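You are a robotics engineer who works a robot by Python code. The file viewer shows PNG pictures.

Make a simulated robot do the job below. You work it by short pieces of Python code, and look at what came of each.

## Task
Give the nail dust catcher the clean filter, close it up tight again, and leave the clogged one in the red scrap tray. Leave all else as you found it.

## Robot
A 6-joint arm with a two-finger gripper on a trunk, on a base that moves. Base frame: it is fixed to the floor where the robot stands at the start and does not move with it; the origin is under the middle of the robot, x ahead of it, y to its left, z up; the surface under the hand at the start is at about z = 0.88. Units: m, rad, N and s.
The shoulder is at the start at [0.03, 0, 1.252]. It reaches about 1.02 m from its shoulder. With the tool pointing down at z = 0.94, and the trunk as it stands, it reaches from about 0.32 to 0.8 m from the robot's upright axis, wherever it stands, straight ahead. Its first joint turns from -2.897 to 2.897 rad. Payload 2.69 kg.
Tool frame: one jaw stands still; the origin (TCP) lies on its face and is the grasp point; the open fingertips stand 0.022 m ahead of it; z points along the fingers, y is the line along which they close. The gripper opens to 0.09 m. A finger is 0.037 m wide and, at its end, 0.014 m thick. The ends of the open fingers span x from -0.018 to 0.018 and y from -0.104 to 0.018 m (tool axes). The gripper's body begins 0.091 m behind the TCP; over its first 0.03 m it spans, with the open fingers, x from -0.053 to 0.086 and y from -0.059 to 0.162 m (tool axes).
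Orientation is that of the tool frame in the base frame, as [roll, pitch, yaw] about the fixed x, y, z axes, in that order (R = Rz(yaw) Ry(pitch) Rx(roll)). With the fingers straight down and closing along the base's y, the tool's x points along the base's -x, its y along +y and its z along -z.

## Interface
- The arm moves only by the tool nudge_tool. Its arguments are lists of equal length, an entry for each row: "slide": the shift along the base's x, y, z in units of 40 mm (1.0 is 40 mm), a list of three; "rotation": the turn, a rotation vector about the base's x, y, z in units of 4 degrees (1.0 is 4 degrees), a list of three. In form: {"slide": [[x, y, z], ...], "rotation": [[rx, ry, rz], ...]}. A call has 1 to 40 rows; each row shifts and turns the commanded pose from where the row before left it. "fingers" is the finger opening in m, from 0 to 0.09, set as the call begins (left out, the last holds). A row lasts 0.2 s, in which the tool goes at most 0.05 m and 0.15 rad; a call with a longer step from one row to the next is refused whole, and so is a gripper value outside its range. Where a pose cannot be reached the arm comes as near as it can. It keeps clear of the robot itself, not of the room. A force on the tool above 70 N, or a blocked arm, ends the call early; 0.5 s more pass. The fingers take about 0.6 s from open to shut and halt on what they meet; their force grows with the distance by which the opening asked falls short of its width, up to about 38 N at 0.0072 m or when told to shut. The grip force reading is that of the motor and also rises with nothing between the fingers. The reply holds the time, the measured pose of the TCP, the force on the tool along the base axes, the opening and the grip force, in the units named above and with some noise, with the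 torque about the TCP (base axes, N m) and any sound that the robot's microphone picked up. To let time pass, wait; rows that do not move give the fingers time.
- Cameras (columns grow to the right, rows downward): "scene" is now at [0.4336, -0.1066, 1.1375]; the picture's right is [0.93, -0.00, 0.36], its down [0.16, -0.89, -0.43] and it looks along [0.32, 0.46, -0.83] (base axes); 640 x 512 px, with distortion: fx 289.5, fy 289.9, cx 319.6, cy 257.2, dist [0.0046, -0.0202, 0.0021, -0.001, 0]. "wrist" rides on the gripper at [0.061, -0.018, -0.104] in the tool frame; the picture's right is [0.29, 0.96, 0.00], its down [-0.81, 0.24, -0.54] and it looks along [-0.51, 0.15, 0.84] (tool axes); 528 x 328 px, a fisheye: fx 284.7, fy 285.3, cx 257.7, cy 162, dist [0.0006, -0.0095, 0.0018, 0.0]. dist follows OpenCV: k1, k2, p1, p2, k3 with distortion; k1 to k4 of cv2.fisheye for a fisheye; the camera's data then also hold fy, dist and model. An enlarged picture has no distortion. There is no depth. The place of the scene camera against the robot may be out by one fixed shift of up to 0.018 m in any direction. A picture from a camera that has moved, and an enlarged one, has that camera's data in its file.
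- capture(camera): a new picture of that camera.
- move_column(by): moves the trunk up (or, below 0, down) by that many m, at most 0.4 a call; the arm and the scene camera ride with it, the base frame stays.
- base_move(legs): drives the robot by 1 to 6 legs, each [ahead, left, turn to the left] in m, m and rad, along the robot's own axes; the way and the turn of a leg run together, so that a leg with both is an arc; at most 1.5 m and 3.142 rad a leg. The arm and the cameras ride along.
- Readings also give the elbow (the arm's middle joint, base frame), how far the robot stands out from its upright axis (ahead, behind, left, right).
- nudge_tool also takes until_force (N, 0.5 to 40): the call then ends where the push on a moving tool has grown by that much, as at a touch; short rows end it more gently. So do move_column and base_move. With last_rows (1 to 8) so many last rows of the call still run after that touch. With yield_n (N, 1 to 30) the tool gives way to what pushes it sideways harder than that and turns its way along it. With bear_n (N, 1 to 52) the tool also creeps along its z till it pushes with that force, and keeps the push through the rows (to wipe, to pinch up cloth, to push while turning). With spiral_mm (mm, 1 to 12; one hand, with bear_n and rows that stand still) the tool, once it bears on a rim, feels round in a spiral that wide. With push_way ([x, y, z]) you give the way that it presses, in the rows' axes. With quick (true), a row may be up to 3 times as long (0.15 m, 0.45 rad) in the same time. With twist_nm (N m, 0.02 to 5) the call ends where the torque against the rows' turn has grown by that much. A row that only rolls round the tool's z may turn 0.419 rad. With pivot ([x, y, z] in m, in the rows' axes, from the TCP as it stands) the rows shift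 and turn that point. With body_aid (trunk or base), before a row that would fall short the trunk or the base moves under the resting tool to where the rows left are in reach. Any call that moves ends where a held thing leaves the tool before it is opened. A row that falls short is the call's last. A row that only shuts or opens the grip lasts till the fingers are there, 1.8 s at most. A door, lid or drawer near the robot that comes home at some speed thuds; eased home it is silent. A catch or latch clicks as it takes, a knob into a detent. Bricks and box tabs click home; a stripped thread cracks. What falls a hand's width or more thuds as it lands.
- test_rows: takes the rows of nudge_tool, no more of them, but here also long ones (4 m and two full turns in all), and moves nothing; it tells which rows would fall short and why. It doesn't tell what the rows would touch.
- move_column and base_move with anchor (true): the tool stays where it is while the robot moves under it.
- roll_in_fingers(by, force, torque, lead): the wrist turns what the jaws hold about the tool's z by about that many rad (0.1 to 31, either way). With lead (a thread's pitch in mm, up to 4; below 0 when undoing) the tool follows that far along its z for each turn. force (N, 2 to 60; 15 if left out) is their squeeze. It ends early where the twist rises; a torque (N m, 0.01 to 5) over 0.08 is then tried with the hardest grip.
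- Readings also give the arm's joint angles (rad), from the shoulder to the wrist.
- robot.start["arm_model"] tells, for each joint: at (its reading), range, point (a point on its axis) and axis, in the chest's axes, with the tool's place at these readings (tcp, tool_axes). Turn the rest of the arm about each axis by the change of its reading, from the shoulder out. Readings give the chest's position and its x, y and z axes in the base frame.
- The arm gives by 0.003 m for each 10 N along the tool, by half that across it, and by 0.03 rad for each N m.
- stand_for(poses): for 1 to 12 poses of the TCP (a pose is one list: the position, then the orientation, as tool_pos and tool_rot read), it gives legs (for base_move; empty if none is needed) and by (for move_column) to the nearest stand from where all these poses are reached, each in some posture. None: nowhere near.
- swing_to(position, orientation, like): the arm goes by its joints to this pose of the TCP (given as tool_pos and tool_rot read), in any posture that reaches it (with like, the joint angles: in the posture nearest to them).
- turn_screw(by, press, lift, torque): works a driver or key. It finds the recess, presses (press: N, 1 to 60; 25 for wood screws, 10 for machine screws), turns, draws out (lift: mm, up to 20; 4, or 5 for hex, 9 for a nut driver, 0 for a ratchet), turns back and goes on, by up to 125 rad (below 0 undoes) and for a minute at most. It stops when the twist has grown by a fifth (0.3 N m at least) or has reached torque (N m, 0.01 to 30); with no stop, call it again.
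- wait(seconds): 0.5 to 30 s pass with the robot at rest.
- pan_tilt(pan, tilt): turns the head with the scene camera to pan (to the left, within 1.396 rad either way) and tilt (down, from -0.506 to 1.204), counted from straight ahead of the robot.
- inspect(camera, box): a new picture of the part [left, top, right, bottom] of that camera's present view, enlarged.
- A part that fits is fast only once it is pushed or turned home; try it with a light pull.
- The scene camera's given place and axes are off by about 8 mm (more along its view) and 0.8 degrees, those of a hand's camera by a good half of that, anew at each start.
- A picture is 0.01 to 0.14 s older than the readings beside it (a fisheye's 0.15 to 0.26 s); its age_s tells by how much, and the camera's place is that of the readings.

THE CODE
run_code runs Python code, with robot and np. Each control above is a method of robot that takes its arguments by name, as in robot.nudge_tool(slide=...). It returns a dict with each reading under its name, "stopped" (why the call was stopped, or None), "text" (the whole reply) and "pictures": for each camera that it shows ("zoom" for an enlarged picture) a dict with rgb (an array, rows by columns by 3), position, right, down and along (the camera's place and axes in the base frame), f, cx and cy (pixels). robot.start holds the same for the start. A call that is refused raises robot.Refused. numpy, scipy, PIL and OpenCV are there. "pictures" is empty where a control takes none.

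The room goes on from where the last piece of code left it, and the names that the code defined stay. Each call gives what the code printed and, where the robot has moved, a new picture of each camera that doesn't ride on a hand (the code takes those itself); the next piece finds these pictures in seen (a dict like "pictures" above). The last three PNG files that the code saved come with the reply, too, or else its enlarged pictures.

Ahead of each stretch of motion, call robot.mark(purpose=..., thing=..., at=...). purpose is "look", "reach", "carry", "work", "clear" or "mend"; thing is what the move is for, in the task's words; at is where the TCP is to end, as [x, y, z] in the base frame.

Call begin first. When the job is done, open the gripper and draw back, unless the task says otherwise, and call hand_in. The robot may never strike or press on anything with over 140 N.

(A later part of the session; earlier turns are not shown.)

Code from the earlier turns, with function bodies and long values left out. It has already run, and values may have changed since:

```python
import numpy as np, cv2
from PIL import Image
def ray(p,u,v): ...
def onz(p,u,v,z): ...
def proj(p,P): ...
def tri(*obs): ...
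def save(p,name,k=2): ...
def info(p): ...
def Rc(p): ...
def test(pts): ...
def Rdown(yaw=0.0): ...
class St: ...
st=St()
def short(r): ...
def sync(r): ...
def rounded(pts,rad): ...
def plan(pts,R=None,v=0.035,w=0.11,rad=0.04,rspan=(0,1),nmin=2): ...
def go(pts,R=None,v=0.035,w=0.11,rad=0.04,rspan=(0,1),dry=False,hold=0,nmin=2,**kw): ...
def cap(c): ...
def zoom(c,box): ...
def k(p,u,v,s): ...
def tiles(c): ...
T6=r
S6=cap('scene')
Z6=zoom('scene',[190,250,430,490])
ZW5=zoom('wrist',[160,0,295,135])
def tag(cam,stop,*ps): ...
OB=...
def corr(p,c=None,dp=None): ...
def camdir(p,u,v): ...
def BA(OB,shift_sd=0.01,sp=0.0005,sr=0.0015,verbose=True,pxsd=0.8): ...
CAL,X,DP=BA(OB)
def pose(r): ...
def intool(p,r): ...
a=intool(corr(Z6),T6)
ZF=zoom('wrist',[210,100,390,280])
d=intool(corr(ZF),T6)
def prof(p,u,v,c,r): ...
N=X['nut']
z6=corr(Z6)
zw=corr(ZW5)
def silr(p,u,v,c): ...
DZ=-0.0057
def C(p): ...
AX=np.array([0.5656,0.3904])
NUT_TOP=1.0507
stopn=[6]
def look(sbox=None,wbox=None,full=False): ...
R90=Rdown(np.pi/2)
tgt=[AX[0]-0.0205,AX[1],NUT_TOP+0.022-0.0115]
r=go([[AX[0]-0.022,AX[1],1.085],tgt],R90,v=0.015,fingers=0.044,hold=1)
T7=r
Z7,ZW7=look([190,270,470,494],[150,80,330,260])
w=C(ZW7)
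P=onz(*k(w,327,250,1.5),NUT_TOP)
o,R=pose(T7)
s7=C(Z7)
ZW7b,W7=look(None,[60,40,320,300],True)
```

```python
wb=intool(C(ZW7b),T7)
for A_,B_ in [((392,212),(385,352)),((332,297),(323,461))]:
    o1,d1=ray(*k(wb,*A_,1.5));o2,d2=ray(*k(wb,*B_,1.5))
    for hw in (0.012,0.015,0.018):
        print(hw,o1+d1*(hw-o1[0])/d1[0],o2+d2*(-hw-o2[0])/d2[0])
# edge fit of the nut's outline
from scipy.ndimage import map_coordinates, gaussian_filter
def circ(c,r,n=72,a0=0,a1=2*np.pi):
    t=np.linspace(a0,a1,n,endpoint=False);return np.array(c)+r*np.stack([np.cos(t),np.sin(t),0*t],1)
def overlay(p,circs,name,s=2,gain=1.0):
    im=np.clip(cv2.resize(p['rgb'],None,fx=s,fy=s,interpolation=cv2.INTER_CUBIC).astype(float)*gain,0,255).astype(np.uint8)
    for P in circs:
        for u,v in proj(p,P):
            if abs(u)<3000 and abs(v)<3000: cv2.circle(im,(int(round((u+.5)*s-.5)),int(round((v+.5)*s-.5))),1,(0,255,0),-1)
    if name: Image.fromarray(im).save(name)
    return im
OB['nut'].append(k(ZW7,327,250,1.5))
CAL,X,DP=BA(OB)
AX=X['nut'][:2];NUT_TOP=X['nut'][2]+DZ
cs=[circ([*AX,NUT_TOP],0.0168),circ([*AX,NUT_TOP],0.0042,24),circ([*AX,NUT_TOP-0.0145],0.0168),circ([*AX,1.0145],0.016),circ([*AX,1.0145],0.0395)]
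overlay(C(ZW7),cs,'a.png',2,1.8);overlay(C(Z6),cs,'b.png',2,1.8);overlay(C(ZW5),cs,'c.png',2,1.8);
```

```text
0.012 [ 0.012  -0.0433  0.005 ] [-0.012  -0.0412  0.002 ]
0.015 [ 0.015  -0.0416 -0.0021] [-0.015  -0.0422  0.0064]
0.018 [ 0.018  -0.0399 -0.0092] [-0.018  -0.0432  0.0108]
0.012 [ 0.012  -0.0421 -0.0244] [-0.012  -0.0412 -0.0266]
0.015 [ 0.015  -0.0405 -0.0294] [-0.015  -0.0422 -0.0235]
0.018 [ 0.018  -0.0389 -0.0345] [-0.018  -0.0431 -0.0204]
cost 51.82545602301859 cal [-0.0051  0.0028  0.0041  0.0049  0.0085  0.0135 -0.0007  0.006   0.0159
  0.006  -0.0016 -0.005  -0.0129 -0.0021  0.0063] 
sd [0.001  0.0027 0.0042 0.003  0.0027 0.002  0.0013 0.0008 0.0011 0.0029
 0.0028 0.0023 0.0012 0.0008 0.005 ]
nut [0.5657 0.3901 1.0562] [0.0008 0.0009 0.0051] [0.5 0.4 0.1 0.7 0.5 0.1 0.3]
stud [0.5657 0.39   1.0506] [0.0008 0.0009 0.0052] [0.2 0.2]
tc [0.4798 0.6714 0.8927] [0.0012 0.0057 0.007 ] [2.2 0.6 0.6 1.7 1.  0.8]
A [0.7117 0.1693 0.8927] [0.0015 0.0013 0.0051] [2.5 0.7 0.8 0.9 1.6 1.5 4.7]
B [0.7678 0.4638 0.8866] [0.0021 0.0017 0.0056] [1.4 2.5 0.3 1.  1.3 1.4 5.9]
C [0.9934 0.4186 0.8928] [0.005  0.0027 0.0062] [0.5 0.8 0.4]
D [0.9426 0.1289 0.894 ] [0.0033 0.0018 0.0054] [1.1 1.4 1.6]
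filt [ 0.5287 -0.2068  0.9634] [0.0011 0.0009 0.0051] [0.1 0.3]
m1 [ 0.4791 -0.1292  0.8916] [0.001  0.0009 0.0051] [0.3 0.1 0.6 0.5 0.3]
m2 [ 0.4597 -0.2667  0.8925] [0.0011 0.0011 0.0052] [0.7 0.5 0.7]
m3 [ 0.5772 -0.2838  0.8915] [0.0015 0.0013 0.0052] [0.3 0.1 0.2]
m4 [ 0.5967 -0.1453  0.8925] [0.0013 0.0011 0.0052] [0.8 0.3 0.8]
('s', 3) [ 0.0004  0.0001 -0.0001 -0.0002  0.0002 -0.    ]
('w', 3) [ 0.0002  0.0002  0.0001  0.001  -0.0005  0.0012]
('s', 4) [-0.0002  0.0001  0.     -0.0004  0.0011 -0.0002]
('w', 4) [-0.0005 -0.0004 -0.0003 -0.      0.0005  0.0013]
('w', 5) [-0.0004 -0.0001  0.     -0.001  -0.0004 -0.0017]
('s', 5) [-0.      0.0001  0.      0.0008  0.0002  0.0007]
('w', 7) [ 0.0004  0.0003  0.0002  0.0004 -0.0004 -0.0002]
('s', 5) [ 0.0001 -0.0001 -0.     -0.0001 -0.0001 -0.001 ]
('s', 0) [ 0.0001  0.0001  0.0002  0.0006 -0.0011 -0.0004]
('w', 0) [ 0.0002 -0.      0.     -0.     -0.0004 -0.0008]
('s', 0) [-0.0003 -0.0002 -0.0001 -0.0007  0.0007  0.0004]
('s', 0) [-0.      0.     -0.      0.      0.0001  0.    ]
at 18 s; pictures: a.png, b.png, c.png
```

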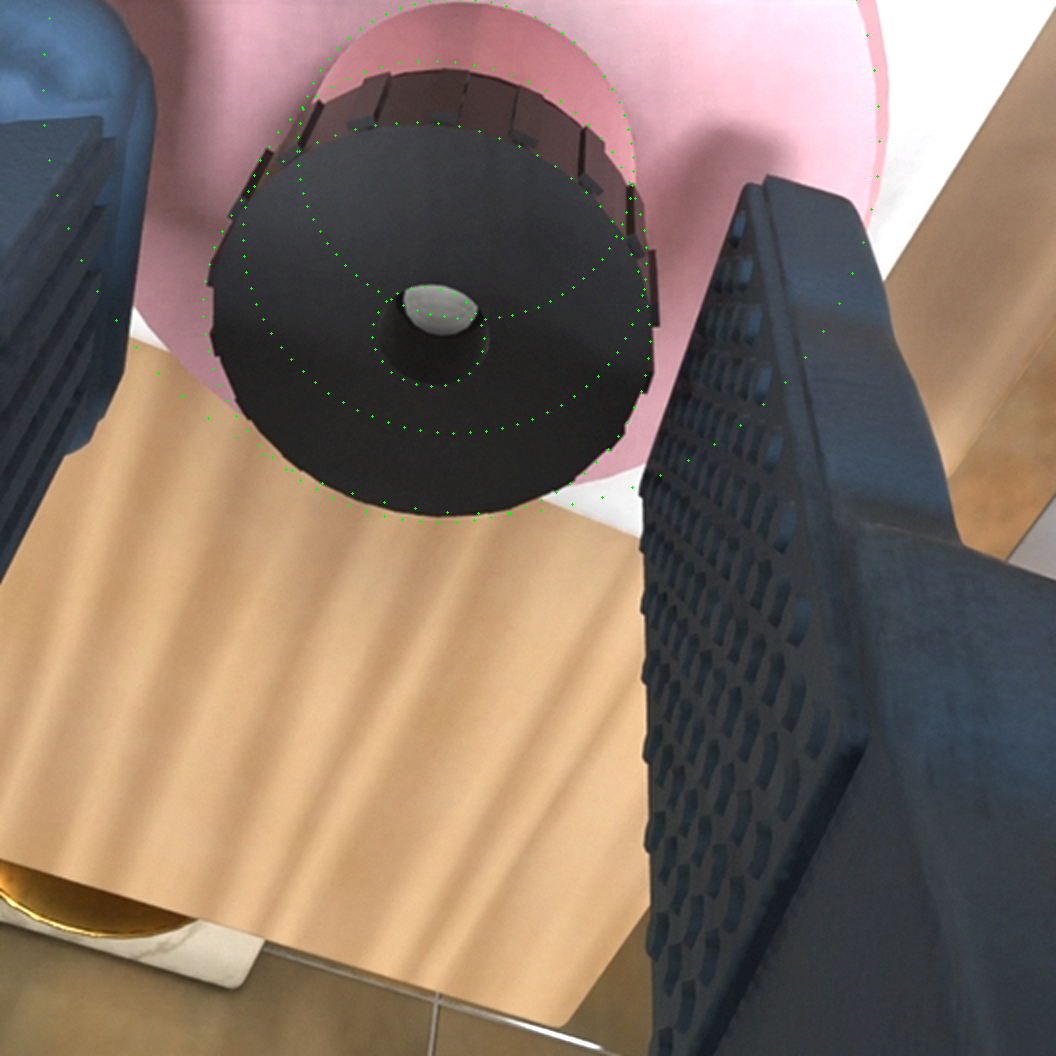

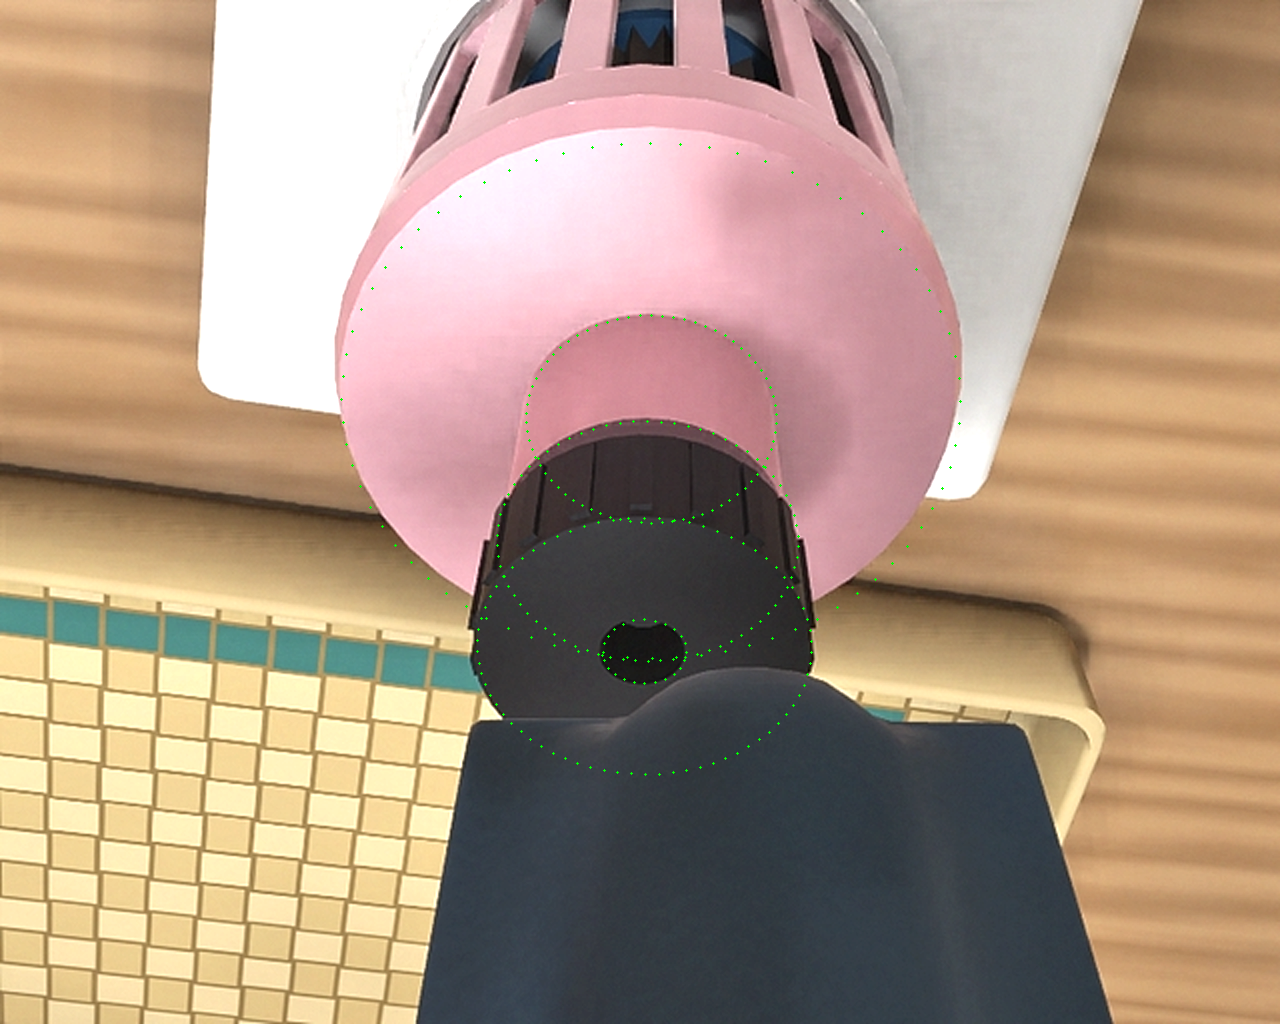

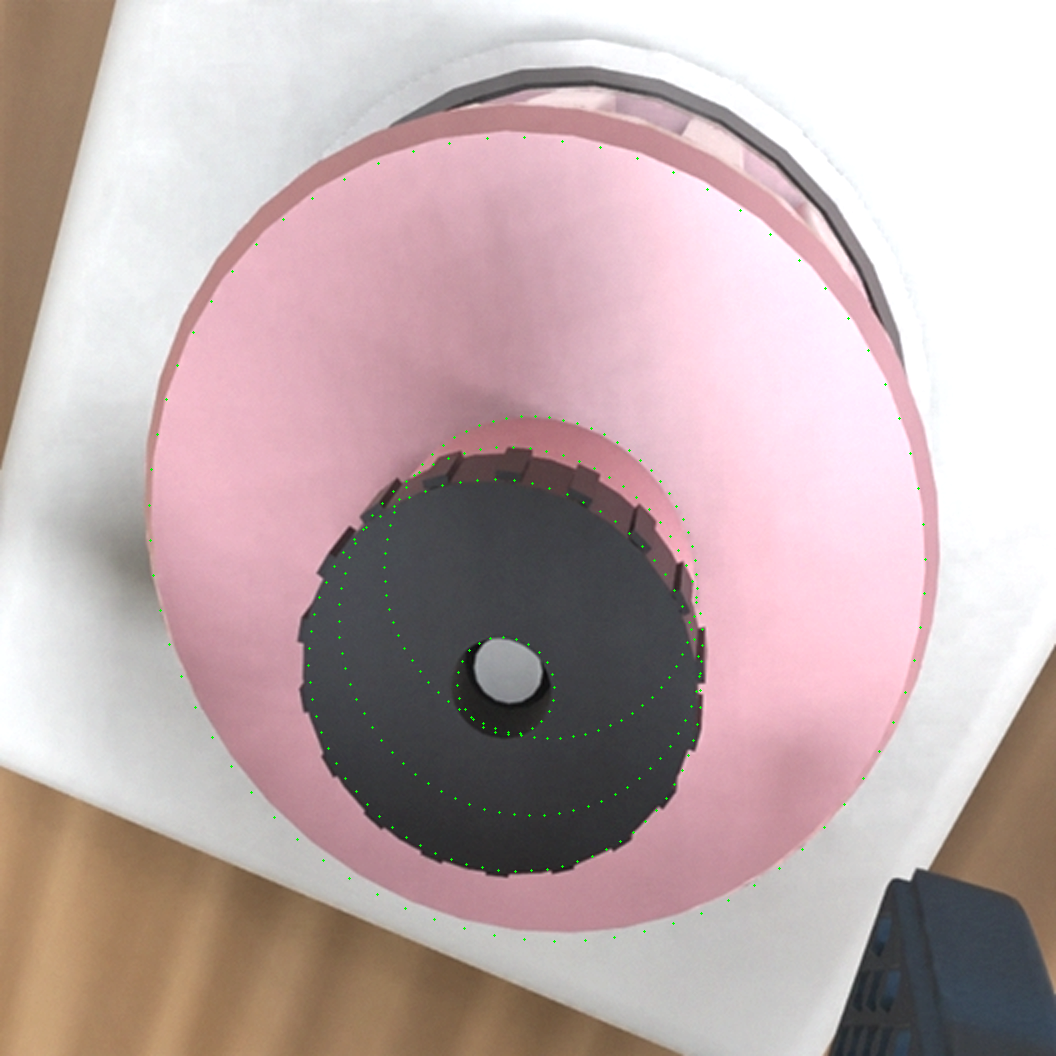

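```python
sync(T7)
tgt=[0.549,0.390,1.060]
robot.mark(purpose='reach',thing='nut of the nail dust catcher',at=tgt)
r=go([tgt],R90,v=0.01,fingers=0.0,hold=5);T8=r
ZW8,=look(None,[120,60,320,260])
```

```text
t 19.5 pos [0.5487, 0.3899, 1.0609] rot [3.14, 0.002, -1.565] F [5.2, -0.9, -0.8] T [0.01, 0.13, 0.02] w 0.0319 g 38.0 stop None
    mean force: [5.4, 0.21, 0.18]
    joint angles: [-0.644, 0.819, 0.0, 1.41, 0.003, 0.908, -0.932]
    joints allow a turn about the tool's z of: [3.84, -2.094]
at 20 s; pictures: scene, zw.png
```

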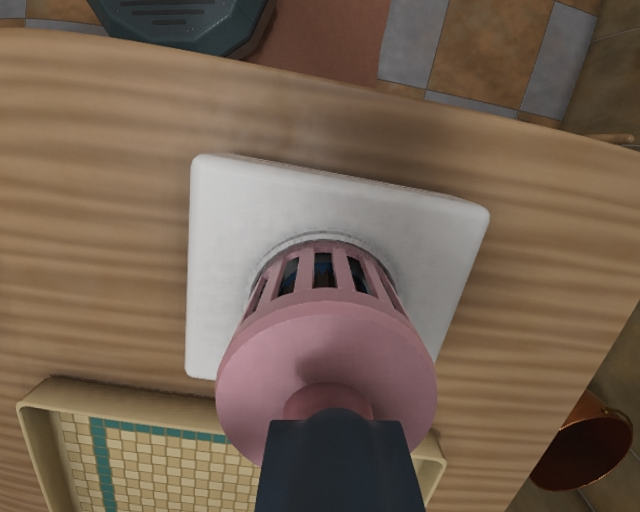

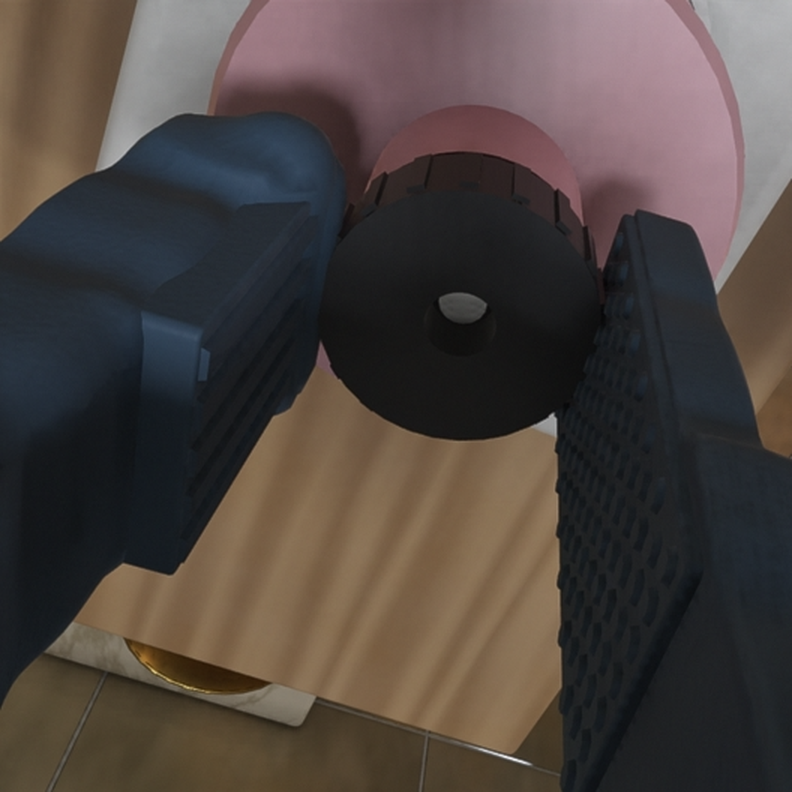

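```python
w=C(ZW8);P=onz(*k(w,461,324,1.5),NUT_TOP);o,R=pose(T8);print(P,R.inv().apply(P-o))
def turn(ang,piv,dxyz=(0,0,0),w=0.14,hold=0,first=(0,0,0),**kw):
    n=1
    while True:
        kk=np.arange(n);wt=np.minimum(1,np.minimum(kk+1,n-kk)/2.0);wt=wt/wt.sum()
        if abs(ang)*wt.max()<=w: break
        n+=1
    sl=wt[:,None]*np.array(dxyz,float)/0.04;sl[0]+=np.array(first)/0.04
    ro=wt[:,None]*np.array([0,0,ang])/np.radians(4)
    r=robot.nudge_tool(slide=sl.tolist()+[[0,0,0]]*hold,rotation=ro.tolist()+[[0,0,0]]*hold,pivot=list(map(float,piv)),**kw)
    sync(r);short(r);return r
robot.mark(purpose='work',thing='nut of the nail dust catcher',at=[0.572,0.375,1.061])
r=turn(0.06,[0.0162,0,0],first=(0.0007,0,0),w=0.03)
```

```text
[0.5647 0.3903 1.0505] [-0.0003 -0.016   0.0104]
t 20.2 pos [0.5492, 0.3901, 1.061] rot [3.138, 0.003, -1.52] F [3.9, -0.7, 0.3] T [0.06, 0.3, -0.08] w 0.0319 g 37.6 stop None
    joint angles: [-0.644, 0.819, 0.0, 1.41, 0.003, 0.908, -0.981]
    joints allow a turn about the tool's z of: [3.84, -1.92]
at 20 s; pictures: scene
```

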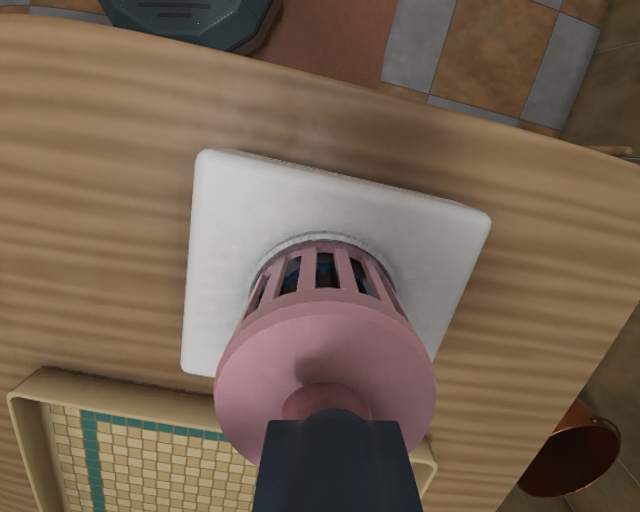

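```python
ZW9,=look(None,[120,60,320,260])
def pivv(off=(0,-0.0162,0)):
    v=st.R.apply(off);v[2]=0;return v
r=turn(1.85,pivv(),dxyz=(0,0,0.0006),hold=3);T10=r
ZW10,=look(None,[120,60,320,260])
def pair(ps,name,s=1.3,gain=1.7):
    im=np.hstack([p['rgb'] for p in ps]);im=np.clip(im*gain,0,255).astype(np.uint8)
    Image.fromarray(cv2.resize(im,None,fx=s,fy=s,interpolation=cv2.INTER_CUBIC)).save(name)
pair([ZW8,ZW9,ZW10],'zw.png',1.2)
```

```text
t 23.8 pos [0.5711, 0.3745, 1.0605] rot [3.134, 0.005, 0.336] F [5.3, -2.4, -0.3] T [-0.26, -0.05, -0.09] w 0.0319 g 37.7 stop None
    mean force: [5.33, -3.08, -0.03]
    joint angles: [-0.609, 0.841, 0.0, 1.367, -0.009, 0.935, -2.862]
    joints allow a turn about the tool's z of: [5.76, 0.0]
at 24 s; pictures: scene, zw.png
```

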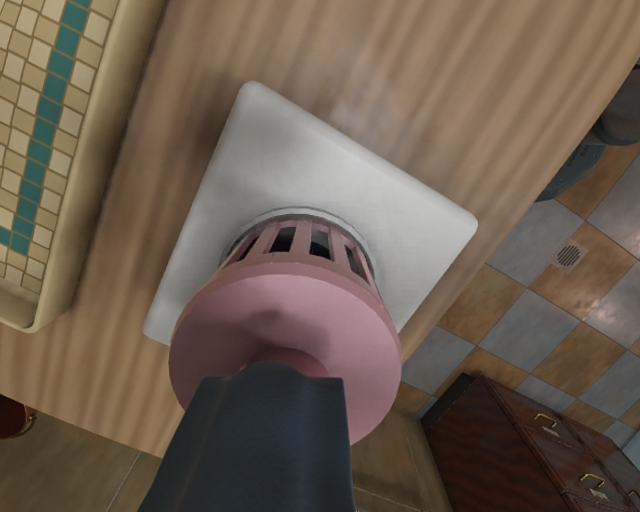

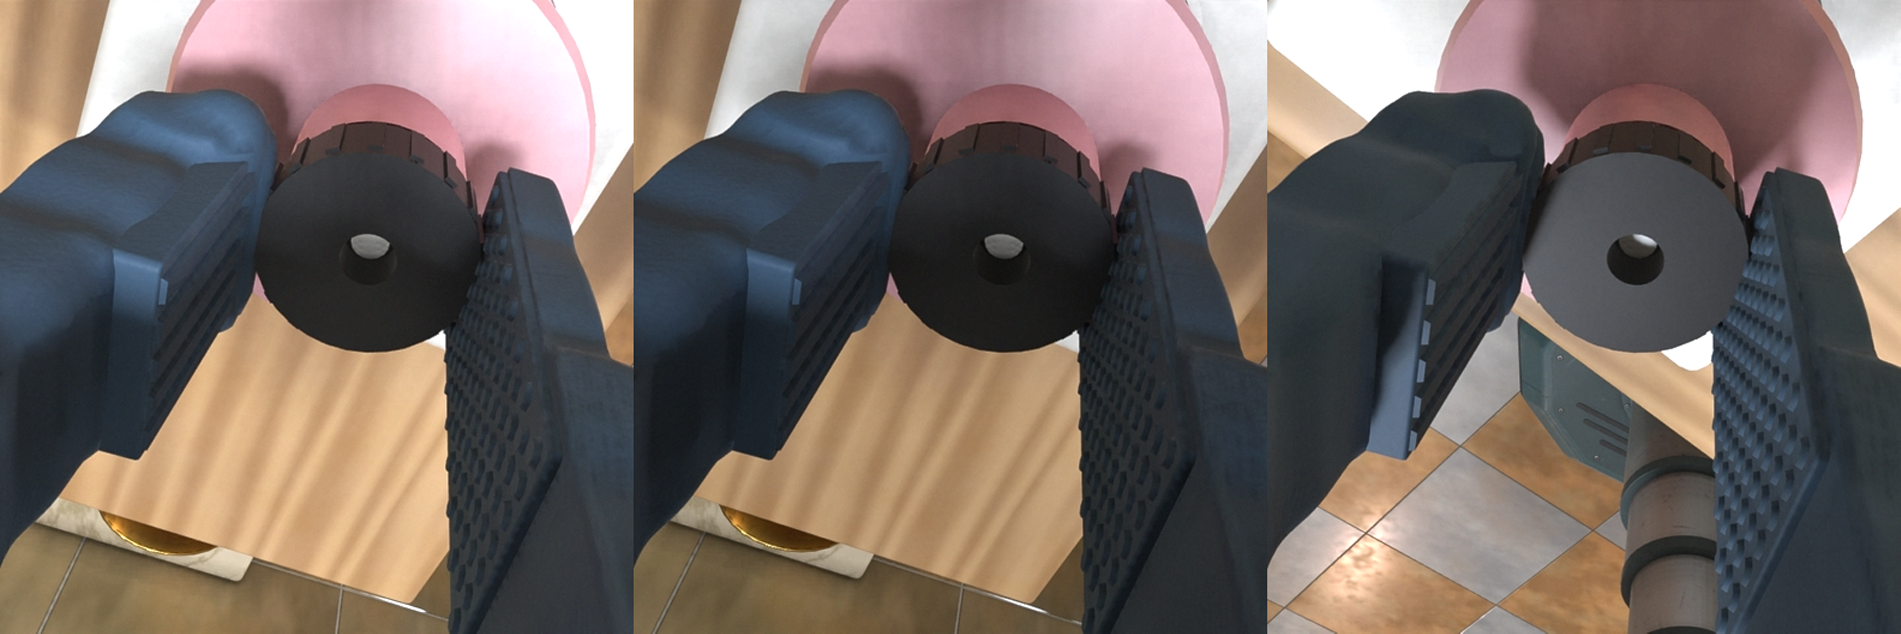

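```python
print(T10['text'])
print(T8['head pan, tilt'],T7['head pan, tilt'])
S10=cap('scene');tag('s',10,S10);print(info(S10))
box=np.array([onz(C(S6),*uv,0.93) for uv in [(215,172),(439,210),(390,368),(205,343)]]);print(box)
cs=[circ([*AX,1.0145],0.016),circ([*AX,1.012],0.04),box,np.array([X['A'],X['B'],X['tc']])+[0,0,DZ]]
overlay(C(S10),cs,'a.png',2,1.2);
print(onz(*k(C(ZW10),461,324,1.5),NUT_TOP))
```

```text
t: 23.8
tool_pos: [0.5711, 0.3745, 1.0605]
tool_rot: [3.134, 0.005, 0.336]
wrist_force: [5.3, -2.4, -0.3]
mean force: [5.33, -3.08, -0.03]
ft_torque: [-0.26, -0.05, -0.09]
width: 0.0319
gripper_force: 37.7
joint angles: [-0.609, 0.841, 0.0, 1.367, -0.009, 0.935, -2.862]
elbow: [0.3001, 0.1889, 1.491]
joints allow a turn about the tool's z of: [5.76, 0.0]
trunk travel left (down, up): [-0.321, 0.219]
robot x, y, heading: [0.0049, -0.0024, -0.002]
stands out: [0.653, 0.27, 0.439, 0.27]
chest position: [0.0053, 0.0027, 1.2518]
chest axes: [[1.0, -0.0001, -0.0042], [0.0001, 1.0, -0.0016], [0.0042, 0.0016, 1.0]]
head pan, tilt: [0.002, 0.36]
[0.002, 0.36] [0.002, 0.36]
{'position': array([0.5949, 0.3067, 1.1047]), 'right': array([-0.9445, -0.3286,  0.0012]), 'down': array([-0.308 ,  0.8865,  0.3453]), 'along': array([-0.1146,  0.3257, -0.9385]), 'f': 289.5, 'cx': 319.6, 'cy': 257.2, 'fy': 289.9, 'dist': array([ 0.0046, -0.0202,  0.0021, -0.001 ,  0.    ]), 'model': 'radial', 'age_s': 0.08, 'cam': 's', 'stop': 10}
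[[0.4786 0.3188 0.93  ]
 [0.505  0.4833 0.93  ]
 [0.6511 0.4595 0.93  ]
 [0.6242 0.2931 0.93  ]]
[0.5653 0.3892 1.0505]
at 24 s; pictures: a.png
```

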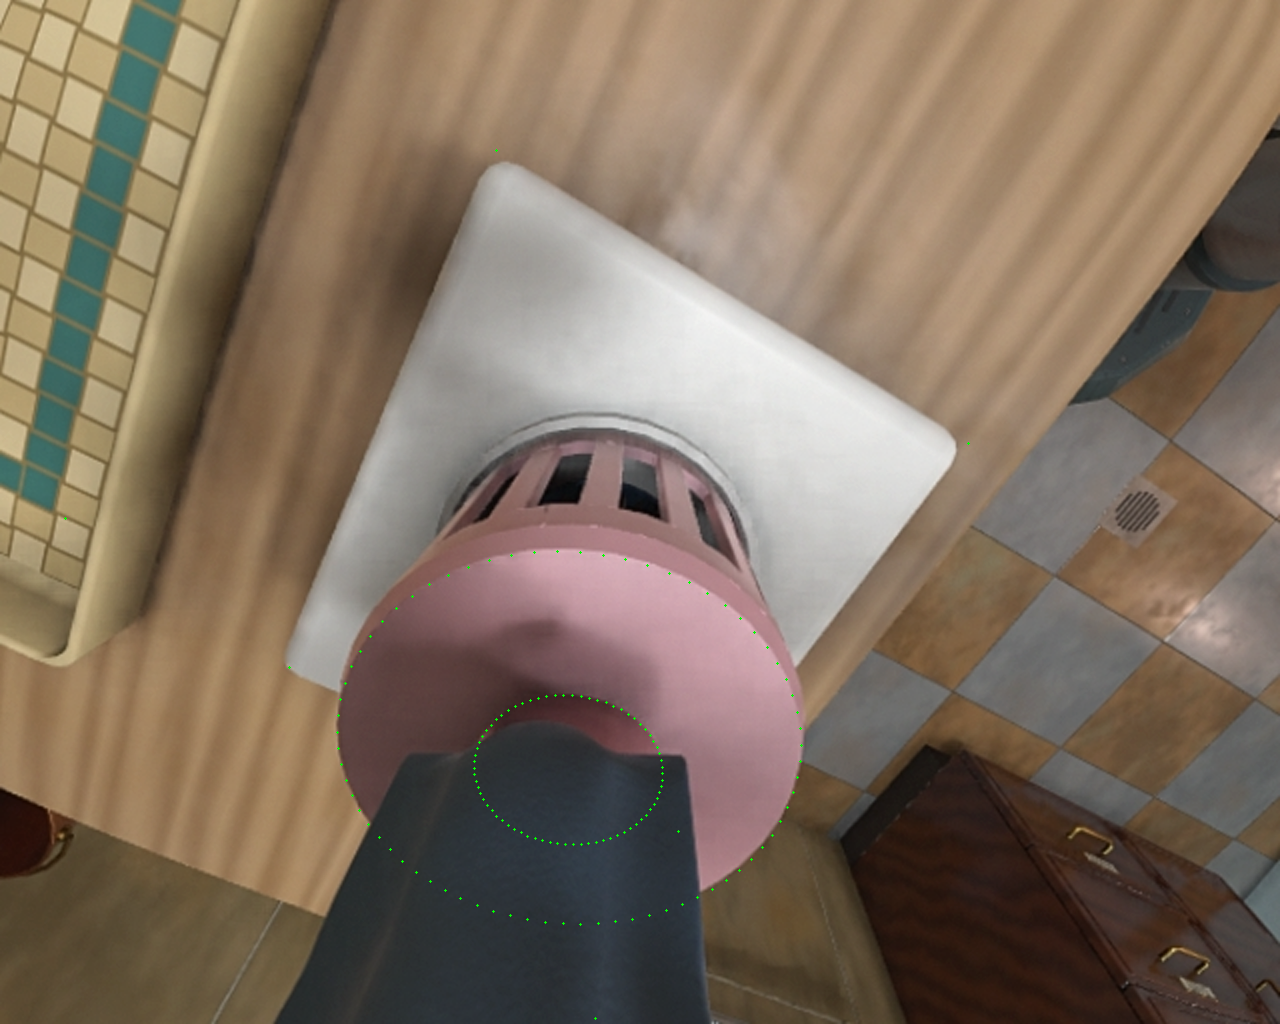

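```python
crops=[cv2.resize(np.clip(p['rgb'][180:250,275:345]*2.0,0,255).astype(np.uint8),None,fx=8,fy=8,interpolation=cv2.INTER_CUBIC) for p in (ZW8,ZW9,ZW10)]
Image.fromarray(np.hstack(crops)).save('a.png')
for p in (ZW8,ZW9,ZW10):
    g=p['rgb'].astype(float).mean(2)
    col=g[188:225,306:312].mean(1);d=np.diff(col)
    i=np.argmin(d);j=np.argmax(d)
    f=lambda i:188.5+(np.arange(i-2,i+3)*np.abs(d[i-2:i+3])).sum()/np.abs(d[i-2:i+3]).sum()
    print(f(j),f(i))
def zat(p,u,v,r_,xy):
    q=intool(C(p),r_);o,d=ray(q,u,v);t=(xy-o[0])/d[0];return o+t*d
print(zat(ZW8,309,214,T8,-0.003),zat(ZW8,309,213,T8,-0.003))
```

```text
194.96700879765396 214.94583987441132
194.97881355932202 214.93822393822393
195.3647096362476 199.7072874493927
[-0.003  -0.0154  0.0164] [-0.003  -0.0154  0.0168]
at 24 s; pictures: a.png
```

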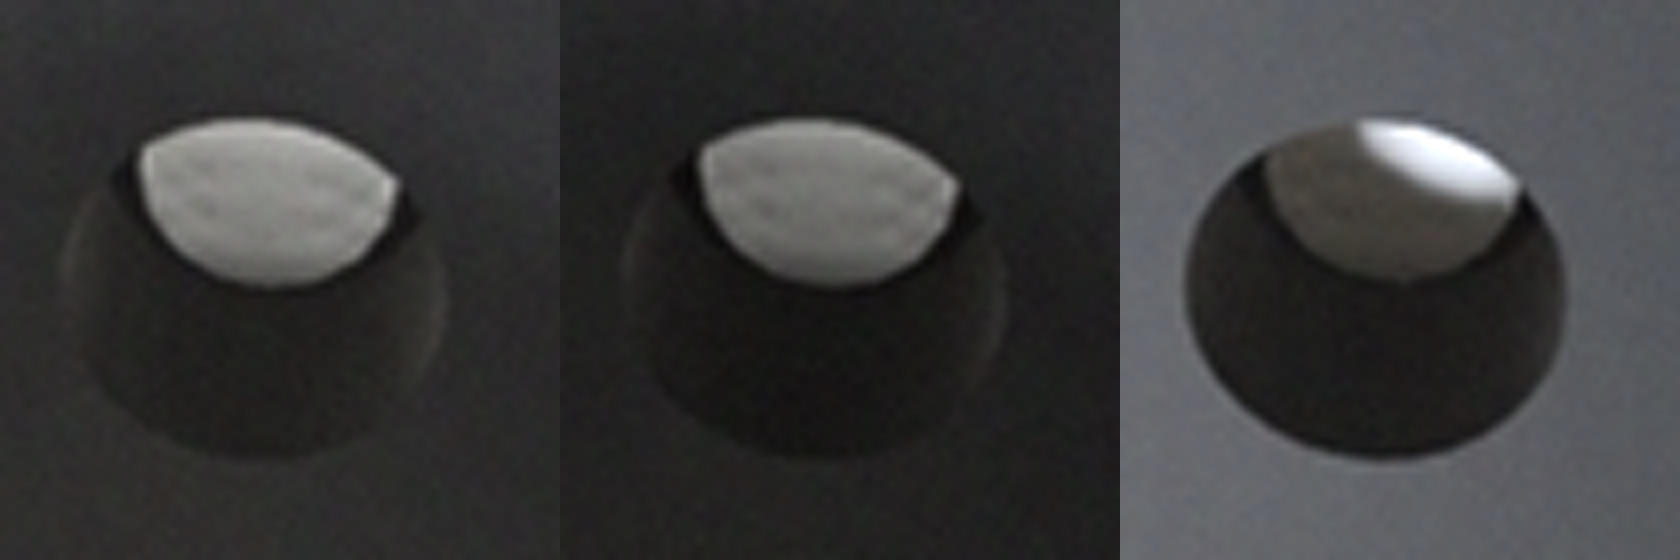

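```python
AX=np.array([0.5655,0.3901]);A_NUT=0.0166
def yawof(R):
    y=R.apply([0,1,0]);return np.arctan2(-y[0],y[1])
def tcp_at(ax,a,yaw,z): return np.array([ax[0]-a*np.sin(yaw),ax[1]+a*np.cos(yaw),z])
def cmd_est(r):
    F=np.array(r.get('mean force',r['wrist_force']))
    return np.array(r['tool_pos'])-F*np.array([.00015,.00015,.0003])
def arc(ang,z1,gap=0.0,fingers=None,pre=1,hold=0,w=0.148,a_end=None,**kw):
    # turn about the stud; gap: how far the fixed jaw stands off on the way
    r0=st.last;p0=cmd_est(r0);y0=yawof(st.R);n=1
    a_end=A_NUT if a_end is None else a_end
    while True:
        kk=np.arange(n);wt=np.minimum(1,np.minimum(kk+1,n-kk)/2.0);wt=wt/wt.sum()
        if abs(ang)*wt.max()<=w: break
        n+=1
    u=np.cumsum(wt);g=gap*np.minimum(1,np.minimum((kk+1)/2.0,(n-1-kk)/3.0))
    a0=np.linalg.norm(p0[:2]-AX)
    P=np.array([p0]+[tcp_at(AX,a_end+g[i],y0+ang*u[i],p0[2]+(z1-p0[2])*u[i]) for i in range(n)])
    sl=np.diff(P,axis=0)/0.04;ro=wt[:,None]*np.array([0,0,ang])/np.radians(4)
    Z=[[0,0,0]]
    if fingers is not None: kw['fingers']=fingers
    r=robot.nudge_tool(slide=Z*pre+sl.tolist()+Z*hold,rotation=Z*pre+ro.tolist()+Z*hold,**kw)
    sync(r);short(r);return r
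undone=1.91
robot.mark(purpose='work',thing='nut of the nail dust catcher',at=tcp_at(AX,A_NUT,yawof(st.R),1.063).tolist())
r=arc(-5.2,1.061,gap=0.004,fingers=0.044,pre=2,a_end=A_NUT+0.0005,hold=2);T11=r
ZW11,=look(None,[120,60,320,260])
print(onz(*k(C(ZW11),461,324,1.5),NUT_TOP))
```

```text
Traceback (most recent call last):
  File "code27", line 27, in <module>
    r=arc(-5.2,1.061,gap=0.004,fingers=0.044,pre=2,a_end=A_NUT+0.0005,hold=2);T11=r
  File "code27", line 23, in arc
    r=robot.nudge_tool(slide=Z*pre+sl.tolist()+Z*hold,rotation=Z*pre+ro.tolist()+Z*hold,**kw)
Refused: slide must be a list of 1 to 40 entries
at 24 s; pictures: none, as the robot has not moved
```

```python
r=arc(-5.1,1.061,gap=0.004,fingers=0.044,pre=2,a_end=A_NUT+0.0005,hold=0);T11=r
ZW11,=look(None,[120,60,320,260])
print(onz(*k(C(ZW11),461,324,1.5),NUT_TOP), tcp_at(AX,A_NUT+0.0005,yawof(st.R),1.061))
```

```text
t 32.9 pos [0.5822, 0.3893, 1.0608] rot [-3.14, -0.007, 1.515] F [4.3, 2.7, 0.1] T [0.04, -0.08, -0.02] w 0.0439 g 0.1 stop None
    joint angles: [-0.613, 0.881, 0.0, 1.285, 0.007, 0.969, 2.234]
    joints allow a turn about the tool's z of: [0.698, -5.236]
[0.5692 0.3898 1.0505] [0.5826 0.3891 1.061 ]
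at 33 s; pictures: scene, zw.png
```

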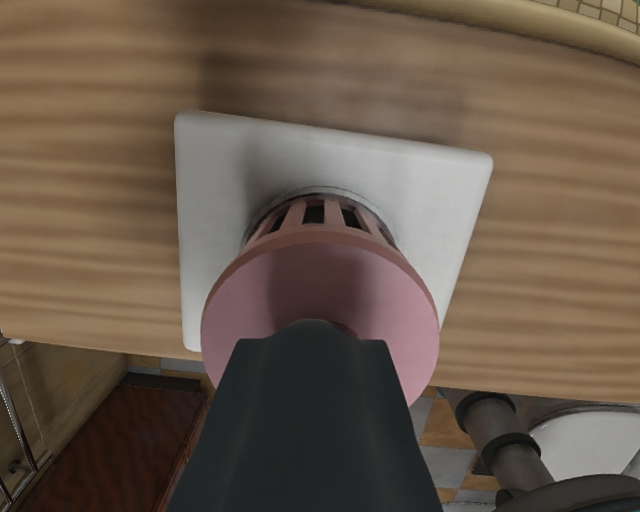

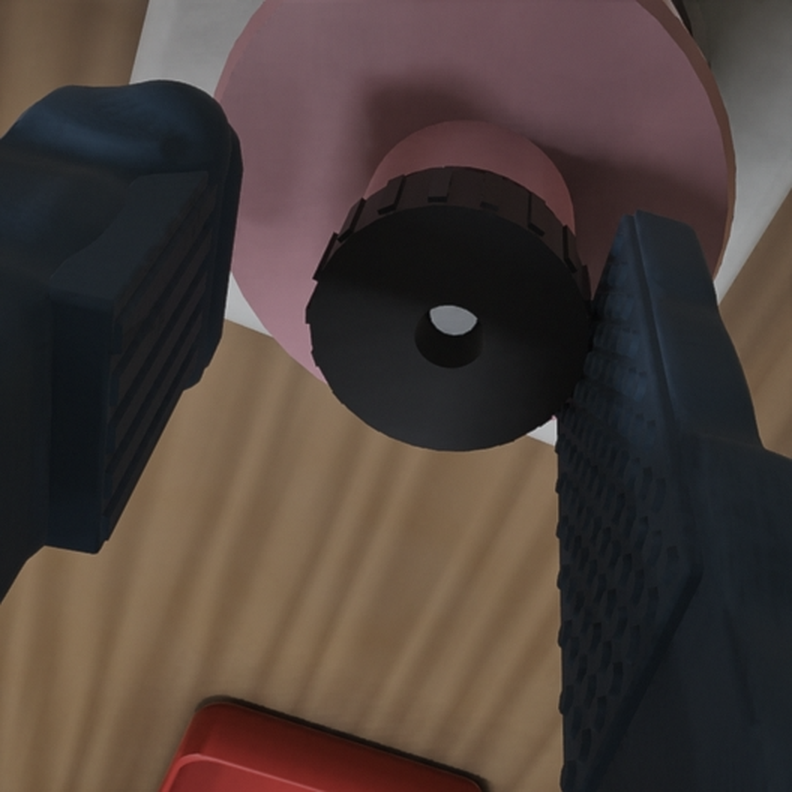

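```python
print(onz(*k(C(ZW11),448,336,1.5),NUT_TOP+0.0003))
AX=np.array([0.566,0.390]);A_NUT=0.0166
r=arc(5.0,1.063,fingers=0.0,pre=3,hold=2);T12=r;undone+=5.0
ZW12,=look(None,[120,60,320,260])
pair([ZW11,ZW12],'zw.png',1.5)
```

```text
[0.568  0.388  1.0508]
t 41.5 pos [0.5717, 0.3757, 1.0624] rot [3.141, 0.001, 0.243] F [1.8, 4.4, -6.6] T [-0.18, -0.12, -0.04] w 0.0319 g 37.4 stop None
    mean force: [1.25, 3.96, -5.92]
    joint angles: [-0.606, 0.836, 0.0, 1.368, -0.002, 0.934, -2.78]
    joints allow a turn about the tool's z of: [5.76, -0.175]
at 41 s; pictures: scene, zw.png
```

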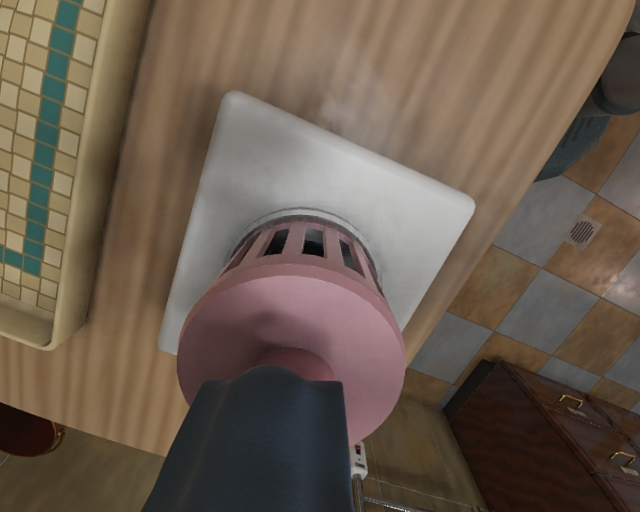

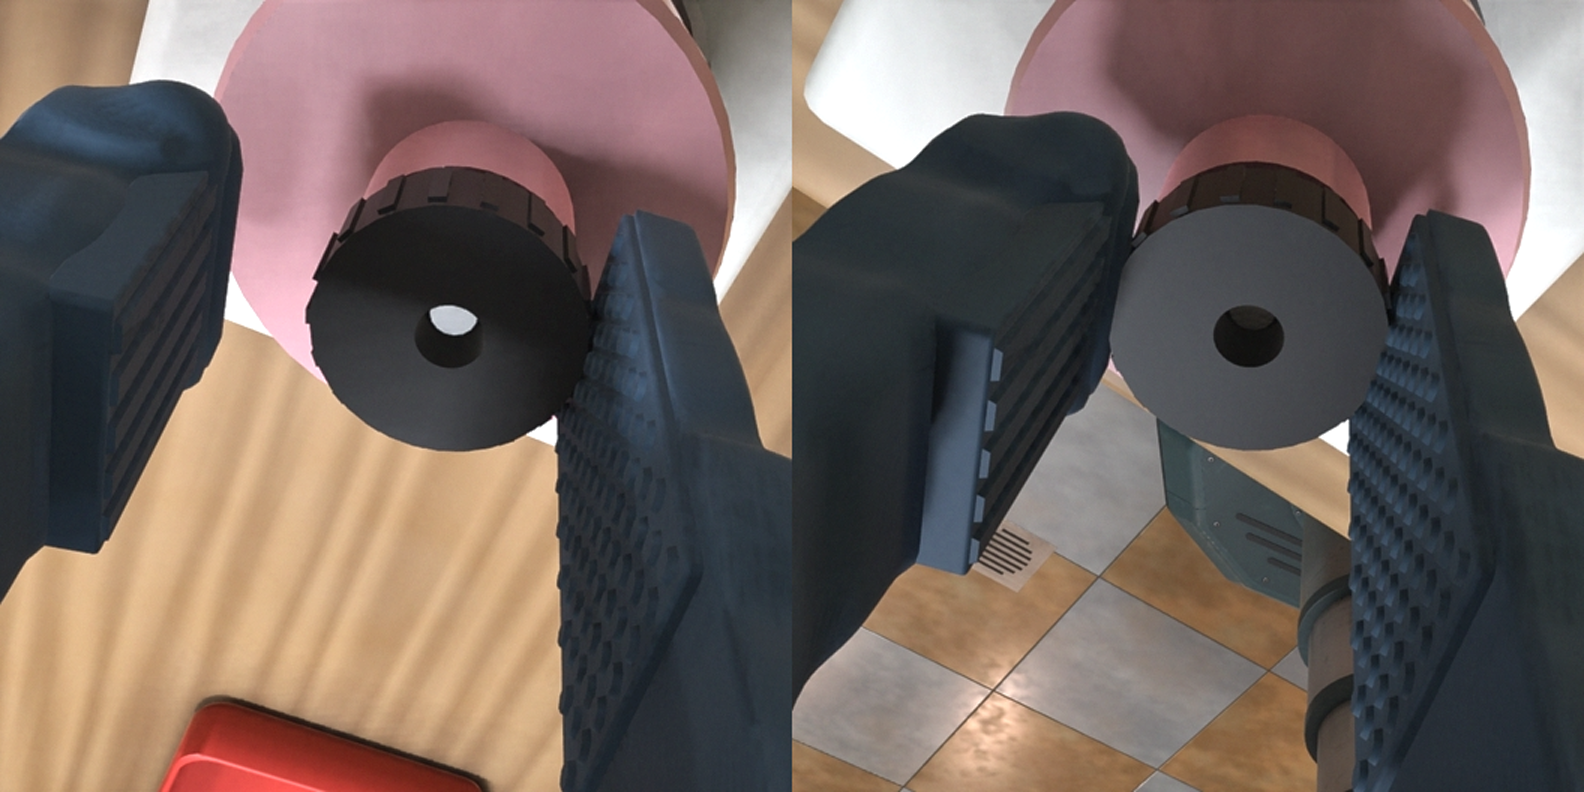

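```python
print(onz(*k(C(ZW12),1249-792,336,1.5),NUT_TOP+0.0015))
PITCH=0.00135
def znut(u): return 1.0605+u/(2*np.pi)*PITCH
def undo_stroke(ang=5.0):
    global undone
    r=arc(-ang,znut(undone),gap=0.003,fingers=0.044,pre=2,a_end=0.0182,hold=0)
    a,=look(None,[120,60,320,260])
    r=arc(ang,r['tool_pos'][2]+ang/(2*np.pi)*PITCH+0.001,fingers=0.0,pre=3,hold=2);undone+=ang
    b,=look(None,[120,60,320,260]);pair([a,b],'zw.png',1.5)
    return r,a,b
T13,ZW13a,ZW13=undo_stroke()
```

```text
[0.5645 0.3905 1.052 ]
t 50.8 pos [0.584, 0.3888, 1.0603] rot [-3.135, 0.001, 1.517] F [-0.1, 1.3, 0.7] T [0.01, 0.0, -0.03] w 0.044 g 0.1 stop None
    joint angles: [-0.611, 0.887, 0.0, 1.272, 0.003, 0.986, 2.234]
    joints allow a turn about the tool's z of: [0.698, -5.236]
t 59.4 pos [0.5671, 0.3748, 1.0627] rot [-3.139, 0.004, 0.248] F [-4.6, 2.6, -4.5] T [-0.02, 0.11, 0.0] w 0.0301 g 38.3 stop None
    mean force: [-3.89, 2.33, -5.04]
    joint angles: [-0.607, 0.833, 0.0, 1.379, 0.003, 0.929, -2.782]
    joints allow a turn about the tool's z of: [5.76, -0.175]
at 59 s; pictures: scene, zw.png
```

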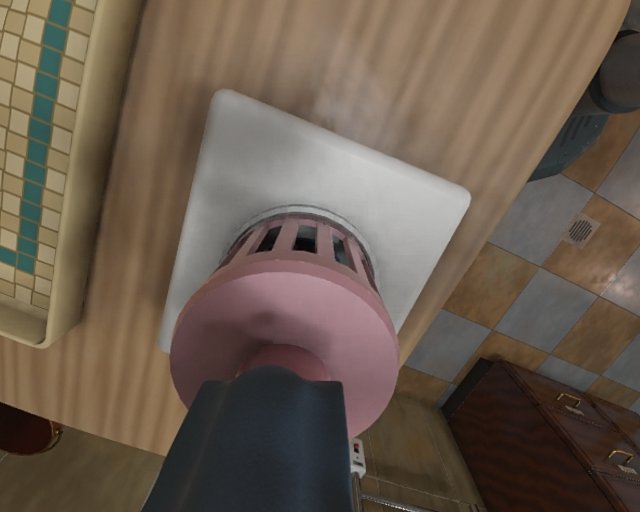

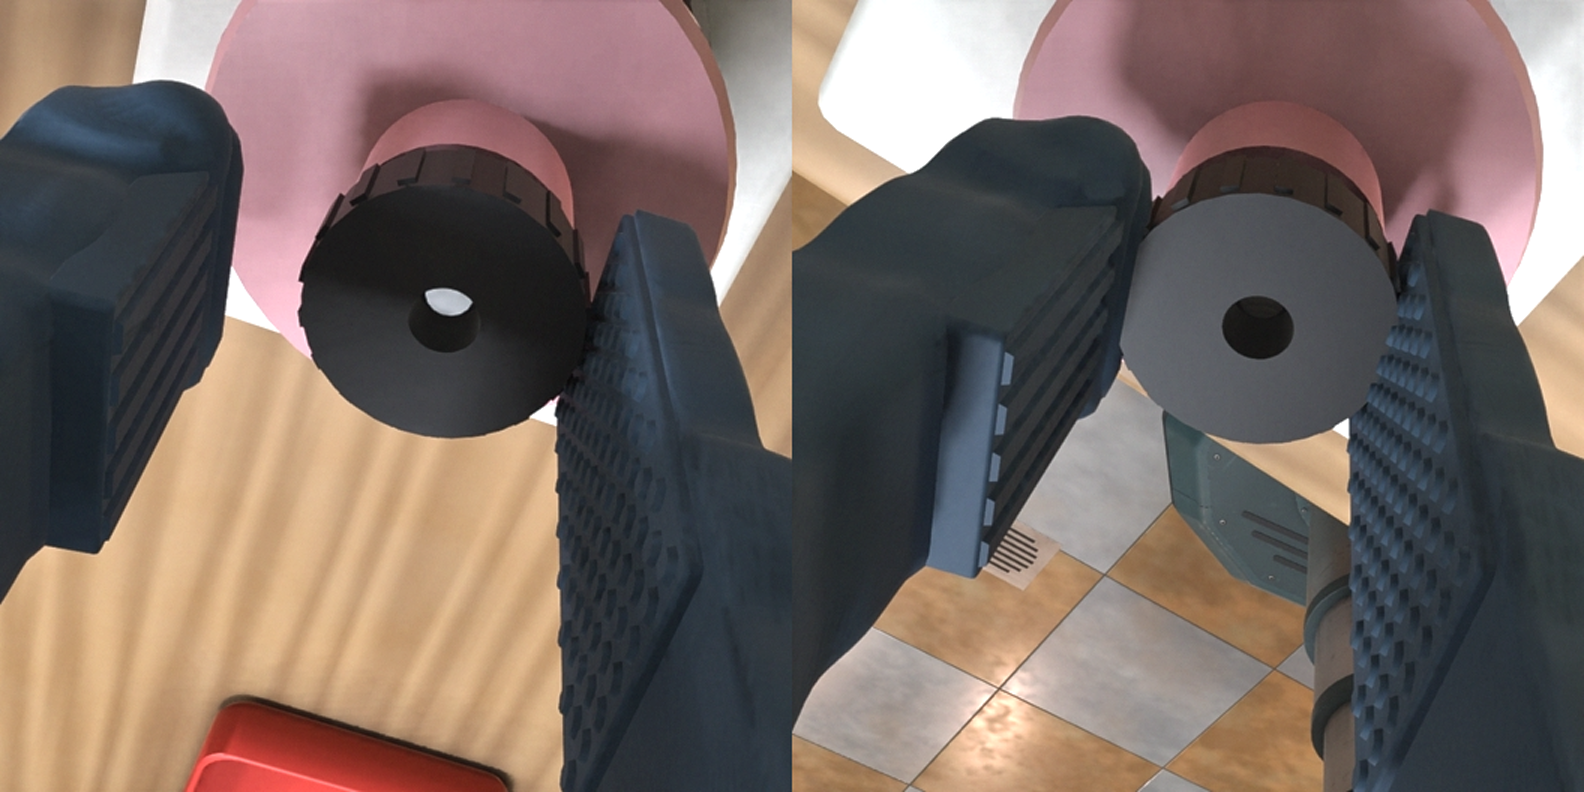

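```python
print(onz(*k(C(ZW13a),444,319,1.5),NUT_TOP+0.0015),onz(*k(C(ZW13),1258-792,327,1.5),NUT_TOP+0.0026))
for p,r_ in ((ZW8,T8),(ZW10,T10),(ZW11,T11),(ZW12,T12),(ZW13,T13)):
    print(intool(p,r_)['position'],intool(p,r_)['along'],r_['chest position'],r_['chest axes'][2])
for i in range(4):
    r=robot.capture(camera='wrist');print(r['pictures']['wrist']['position'],r['pictures']['wrist']['along'], [kk for kk in r.keys()])
S13=cap('scene');tag('s',13,S13)
def ortho(p,x0,x1,y0,y1,z,res=0.0005):
    xs=np.arange(x1,x0,-res);ys=np.arange(y1,y0,-res)
    XX,YY=np.meshgrid(xs,ys,indexing='ij');uv=proj(p,np.stack([XX.ravel(),YY.ravel(),np.full(XX.size,z)],1)).reshape(*XX.shape,2).astype(np.float32)
    return cv2.remap(p['rgb'],uv[...,0],uv[...,1],cv2.INTER_LINEAR)
ims=[ortho(C(p),0.45,0.80,0.26,0.52,0.934) for p in (S6,S10,S13)]
g=np.stack([cv2.cvtColor(i,cv2.COLOR_RGB2GRAY) for i in ims],2)
ims2=[ortho(C(p),0.45,0.80,0.26,0.52,0.885) for p in (S6,S10,S13)]
g2=np.stack([cv2.cvtColor(i,cv2.COLOR_RGB2GRAY) for i in ims2],2)
Image.fromarray(np.hstack([g,g2])).resize((1560,1050)).save('a.png')
```

```text
[0.5656 0.39   1.052 ] [0.5628 0.3897 1.0531]
[ 0.0605 -0.0185 -0.102 ] [-0.514   0.154   0.8439] [0.0051, 0.0032, 1.2518] [0.004, 0.0021, 1.0]
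[ 0.0607 -0.0183 -0.1041] [-0.5118  0.1526  0.8455] [0.0053, 0.0027, 1.2518] [0.0042, 0.0016, 1.0]
[ 0.0615 -0.0158 -0.1035] [-0.5143  0.1555  0.8435] [0.005, 0.0036, 1.2518] [0.0039, 0.0024, 1.0]
[ 0.0601 -0.0189 -0.1038] [-0.5135  0.1567  0.8437] [0.0053, 0.003, 1.2511] [0.0039, 0.0029, 1.0]
[ 0.0605 -0.0185 -0.103 ] [-0.5131  0.1526  0.8447] [0.0036, 0.0037, 1.2509] [0.0031, 0.0026, 1.0]
[0.6217 0.4074 1.1655] [-0.4638 -0.2726 -0.843 ] ['stopped', 'text', 'taken', 'pictures']
[0.6217 0.4074 1.1655] [-0.4638 -0.2726 -0.843 ] ['stopped', 'text', 'taken', 'pictures']
[0.6217 0.4074 1.1655] [-0.4638 -0.2726 -0.843 ] ['stopped', 'text', 'taken', 'pictures']
[0.6217 0.4074 1.1655] [-0.4638 -0.2726 -0.843 ] ['stopped', 'text', 'taken', 'pictures']
at 59 s; pictures: a.png
```

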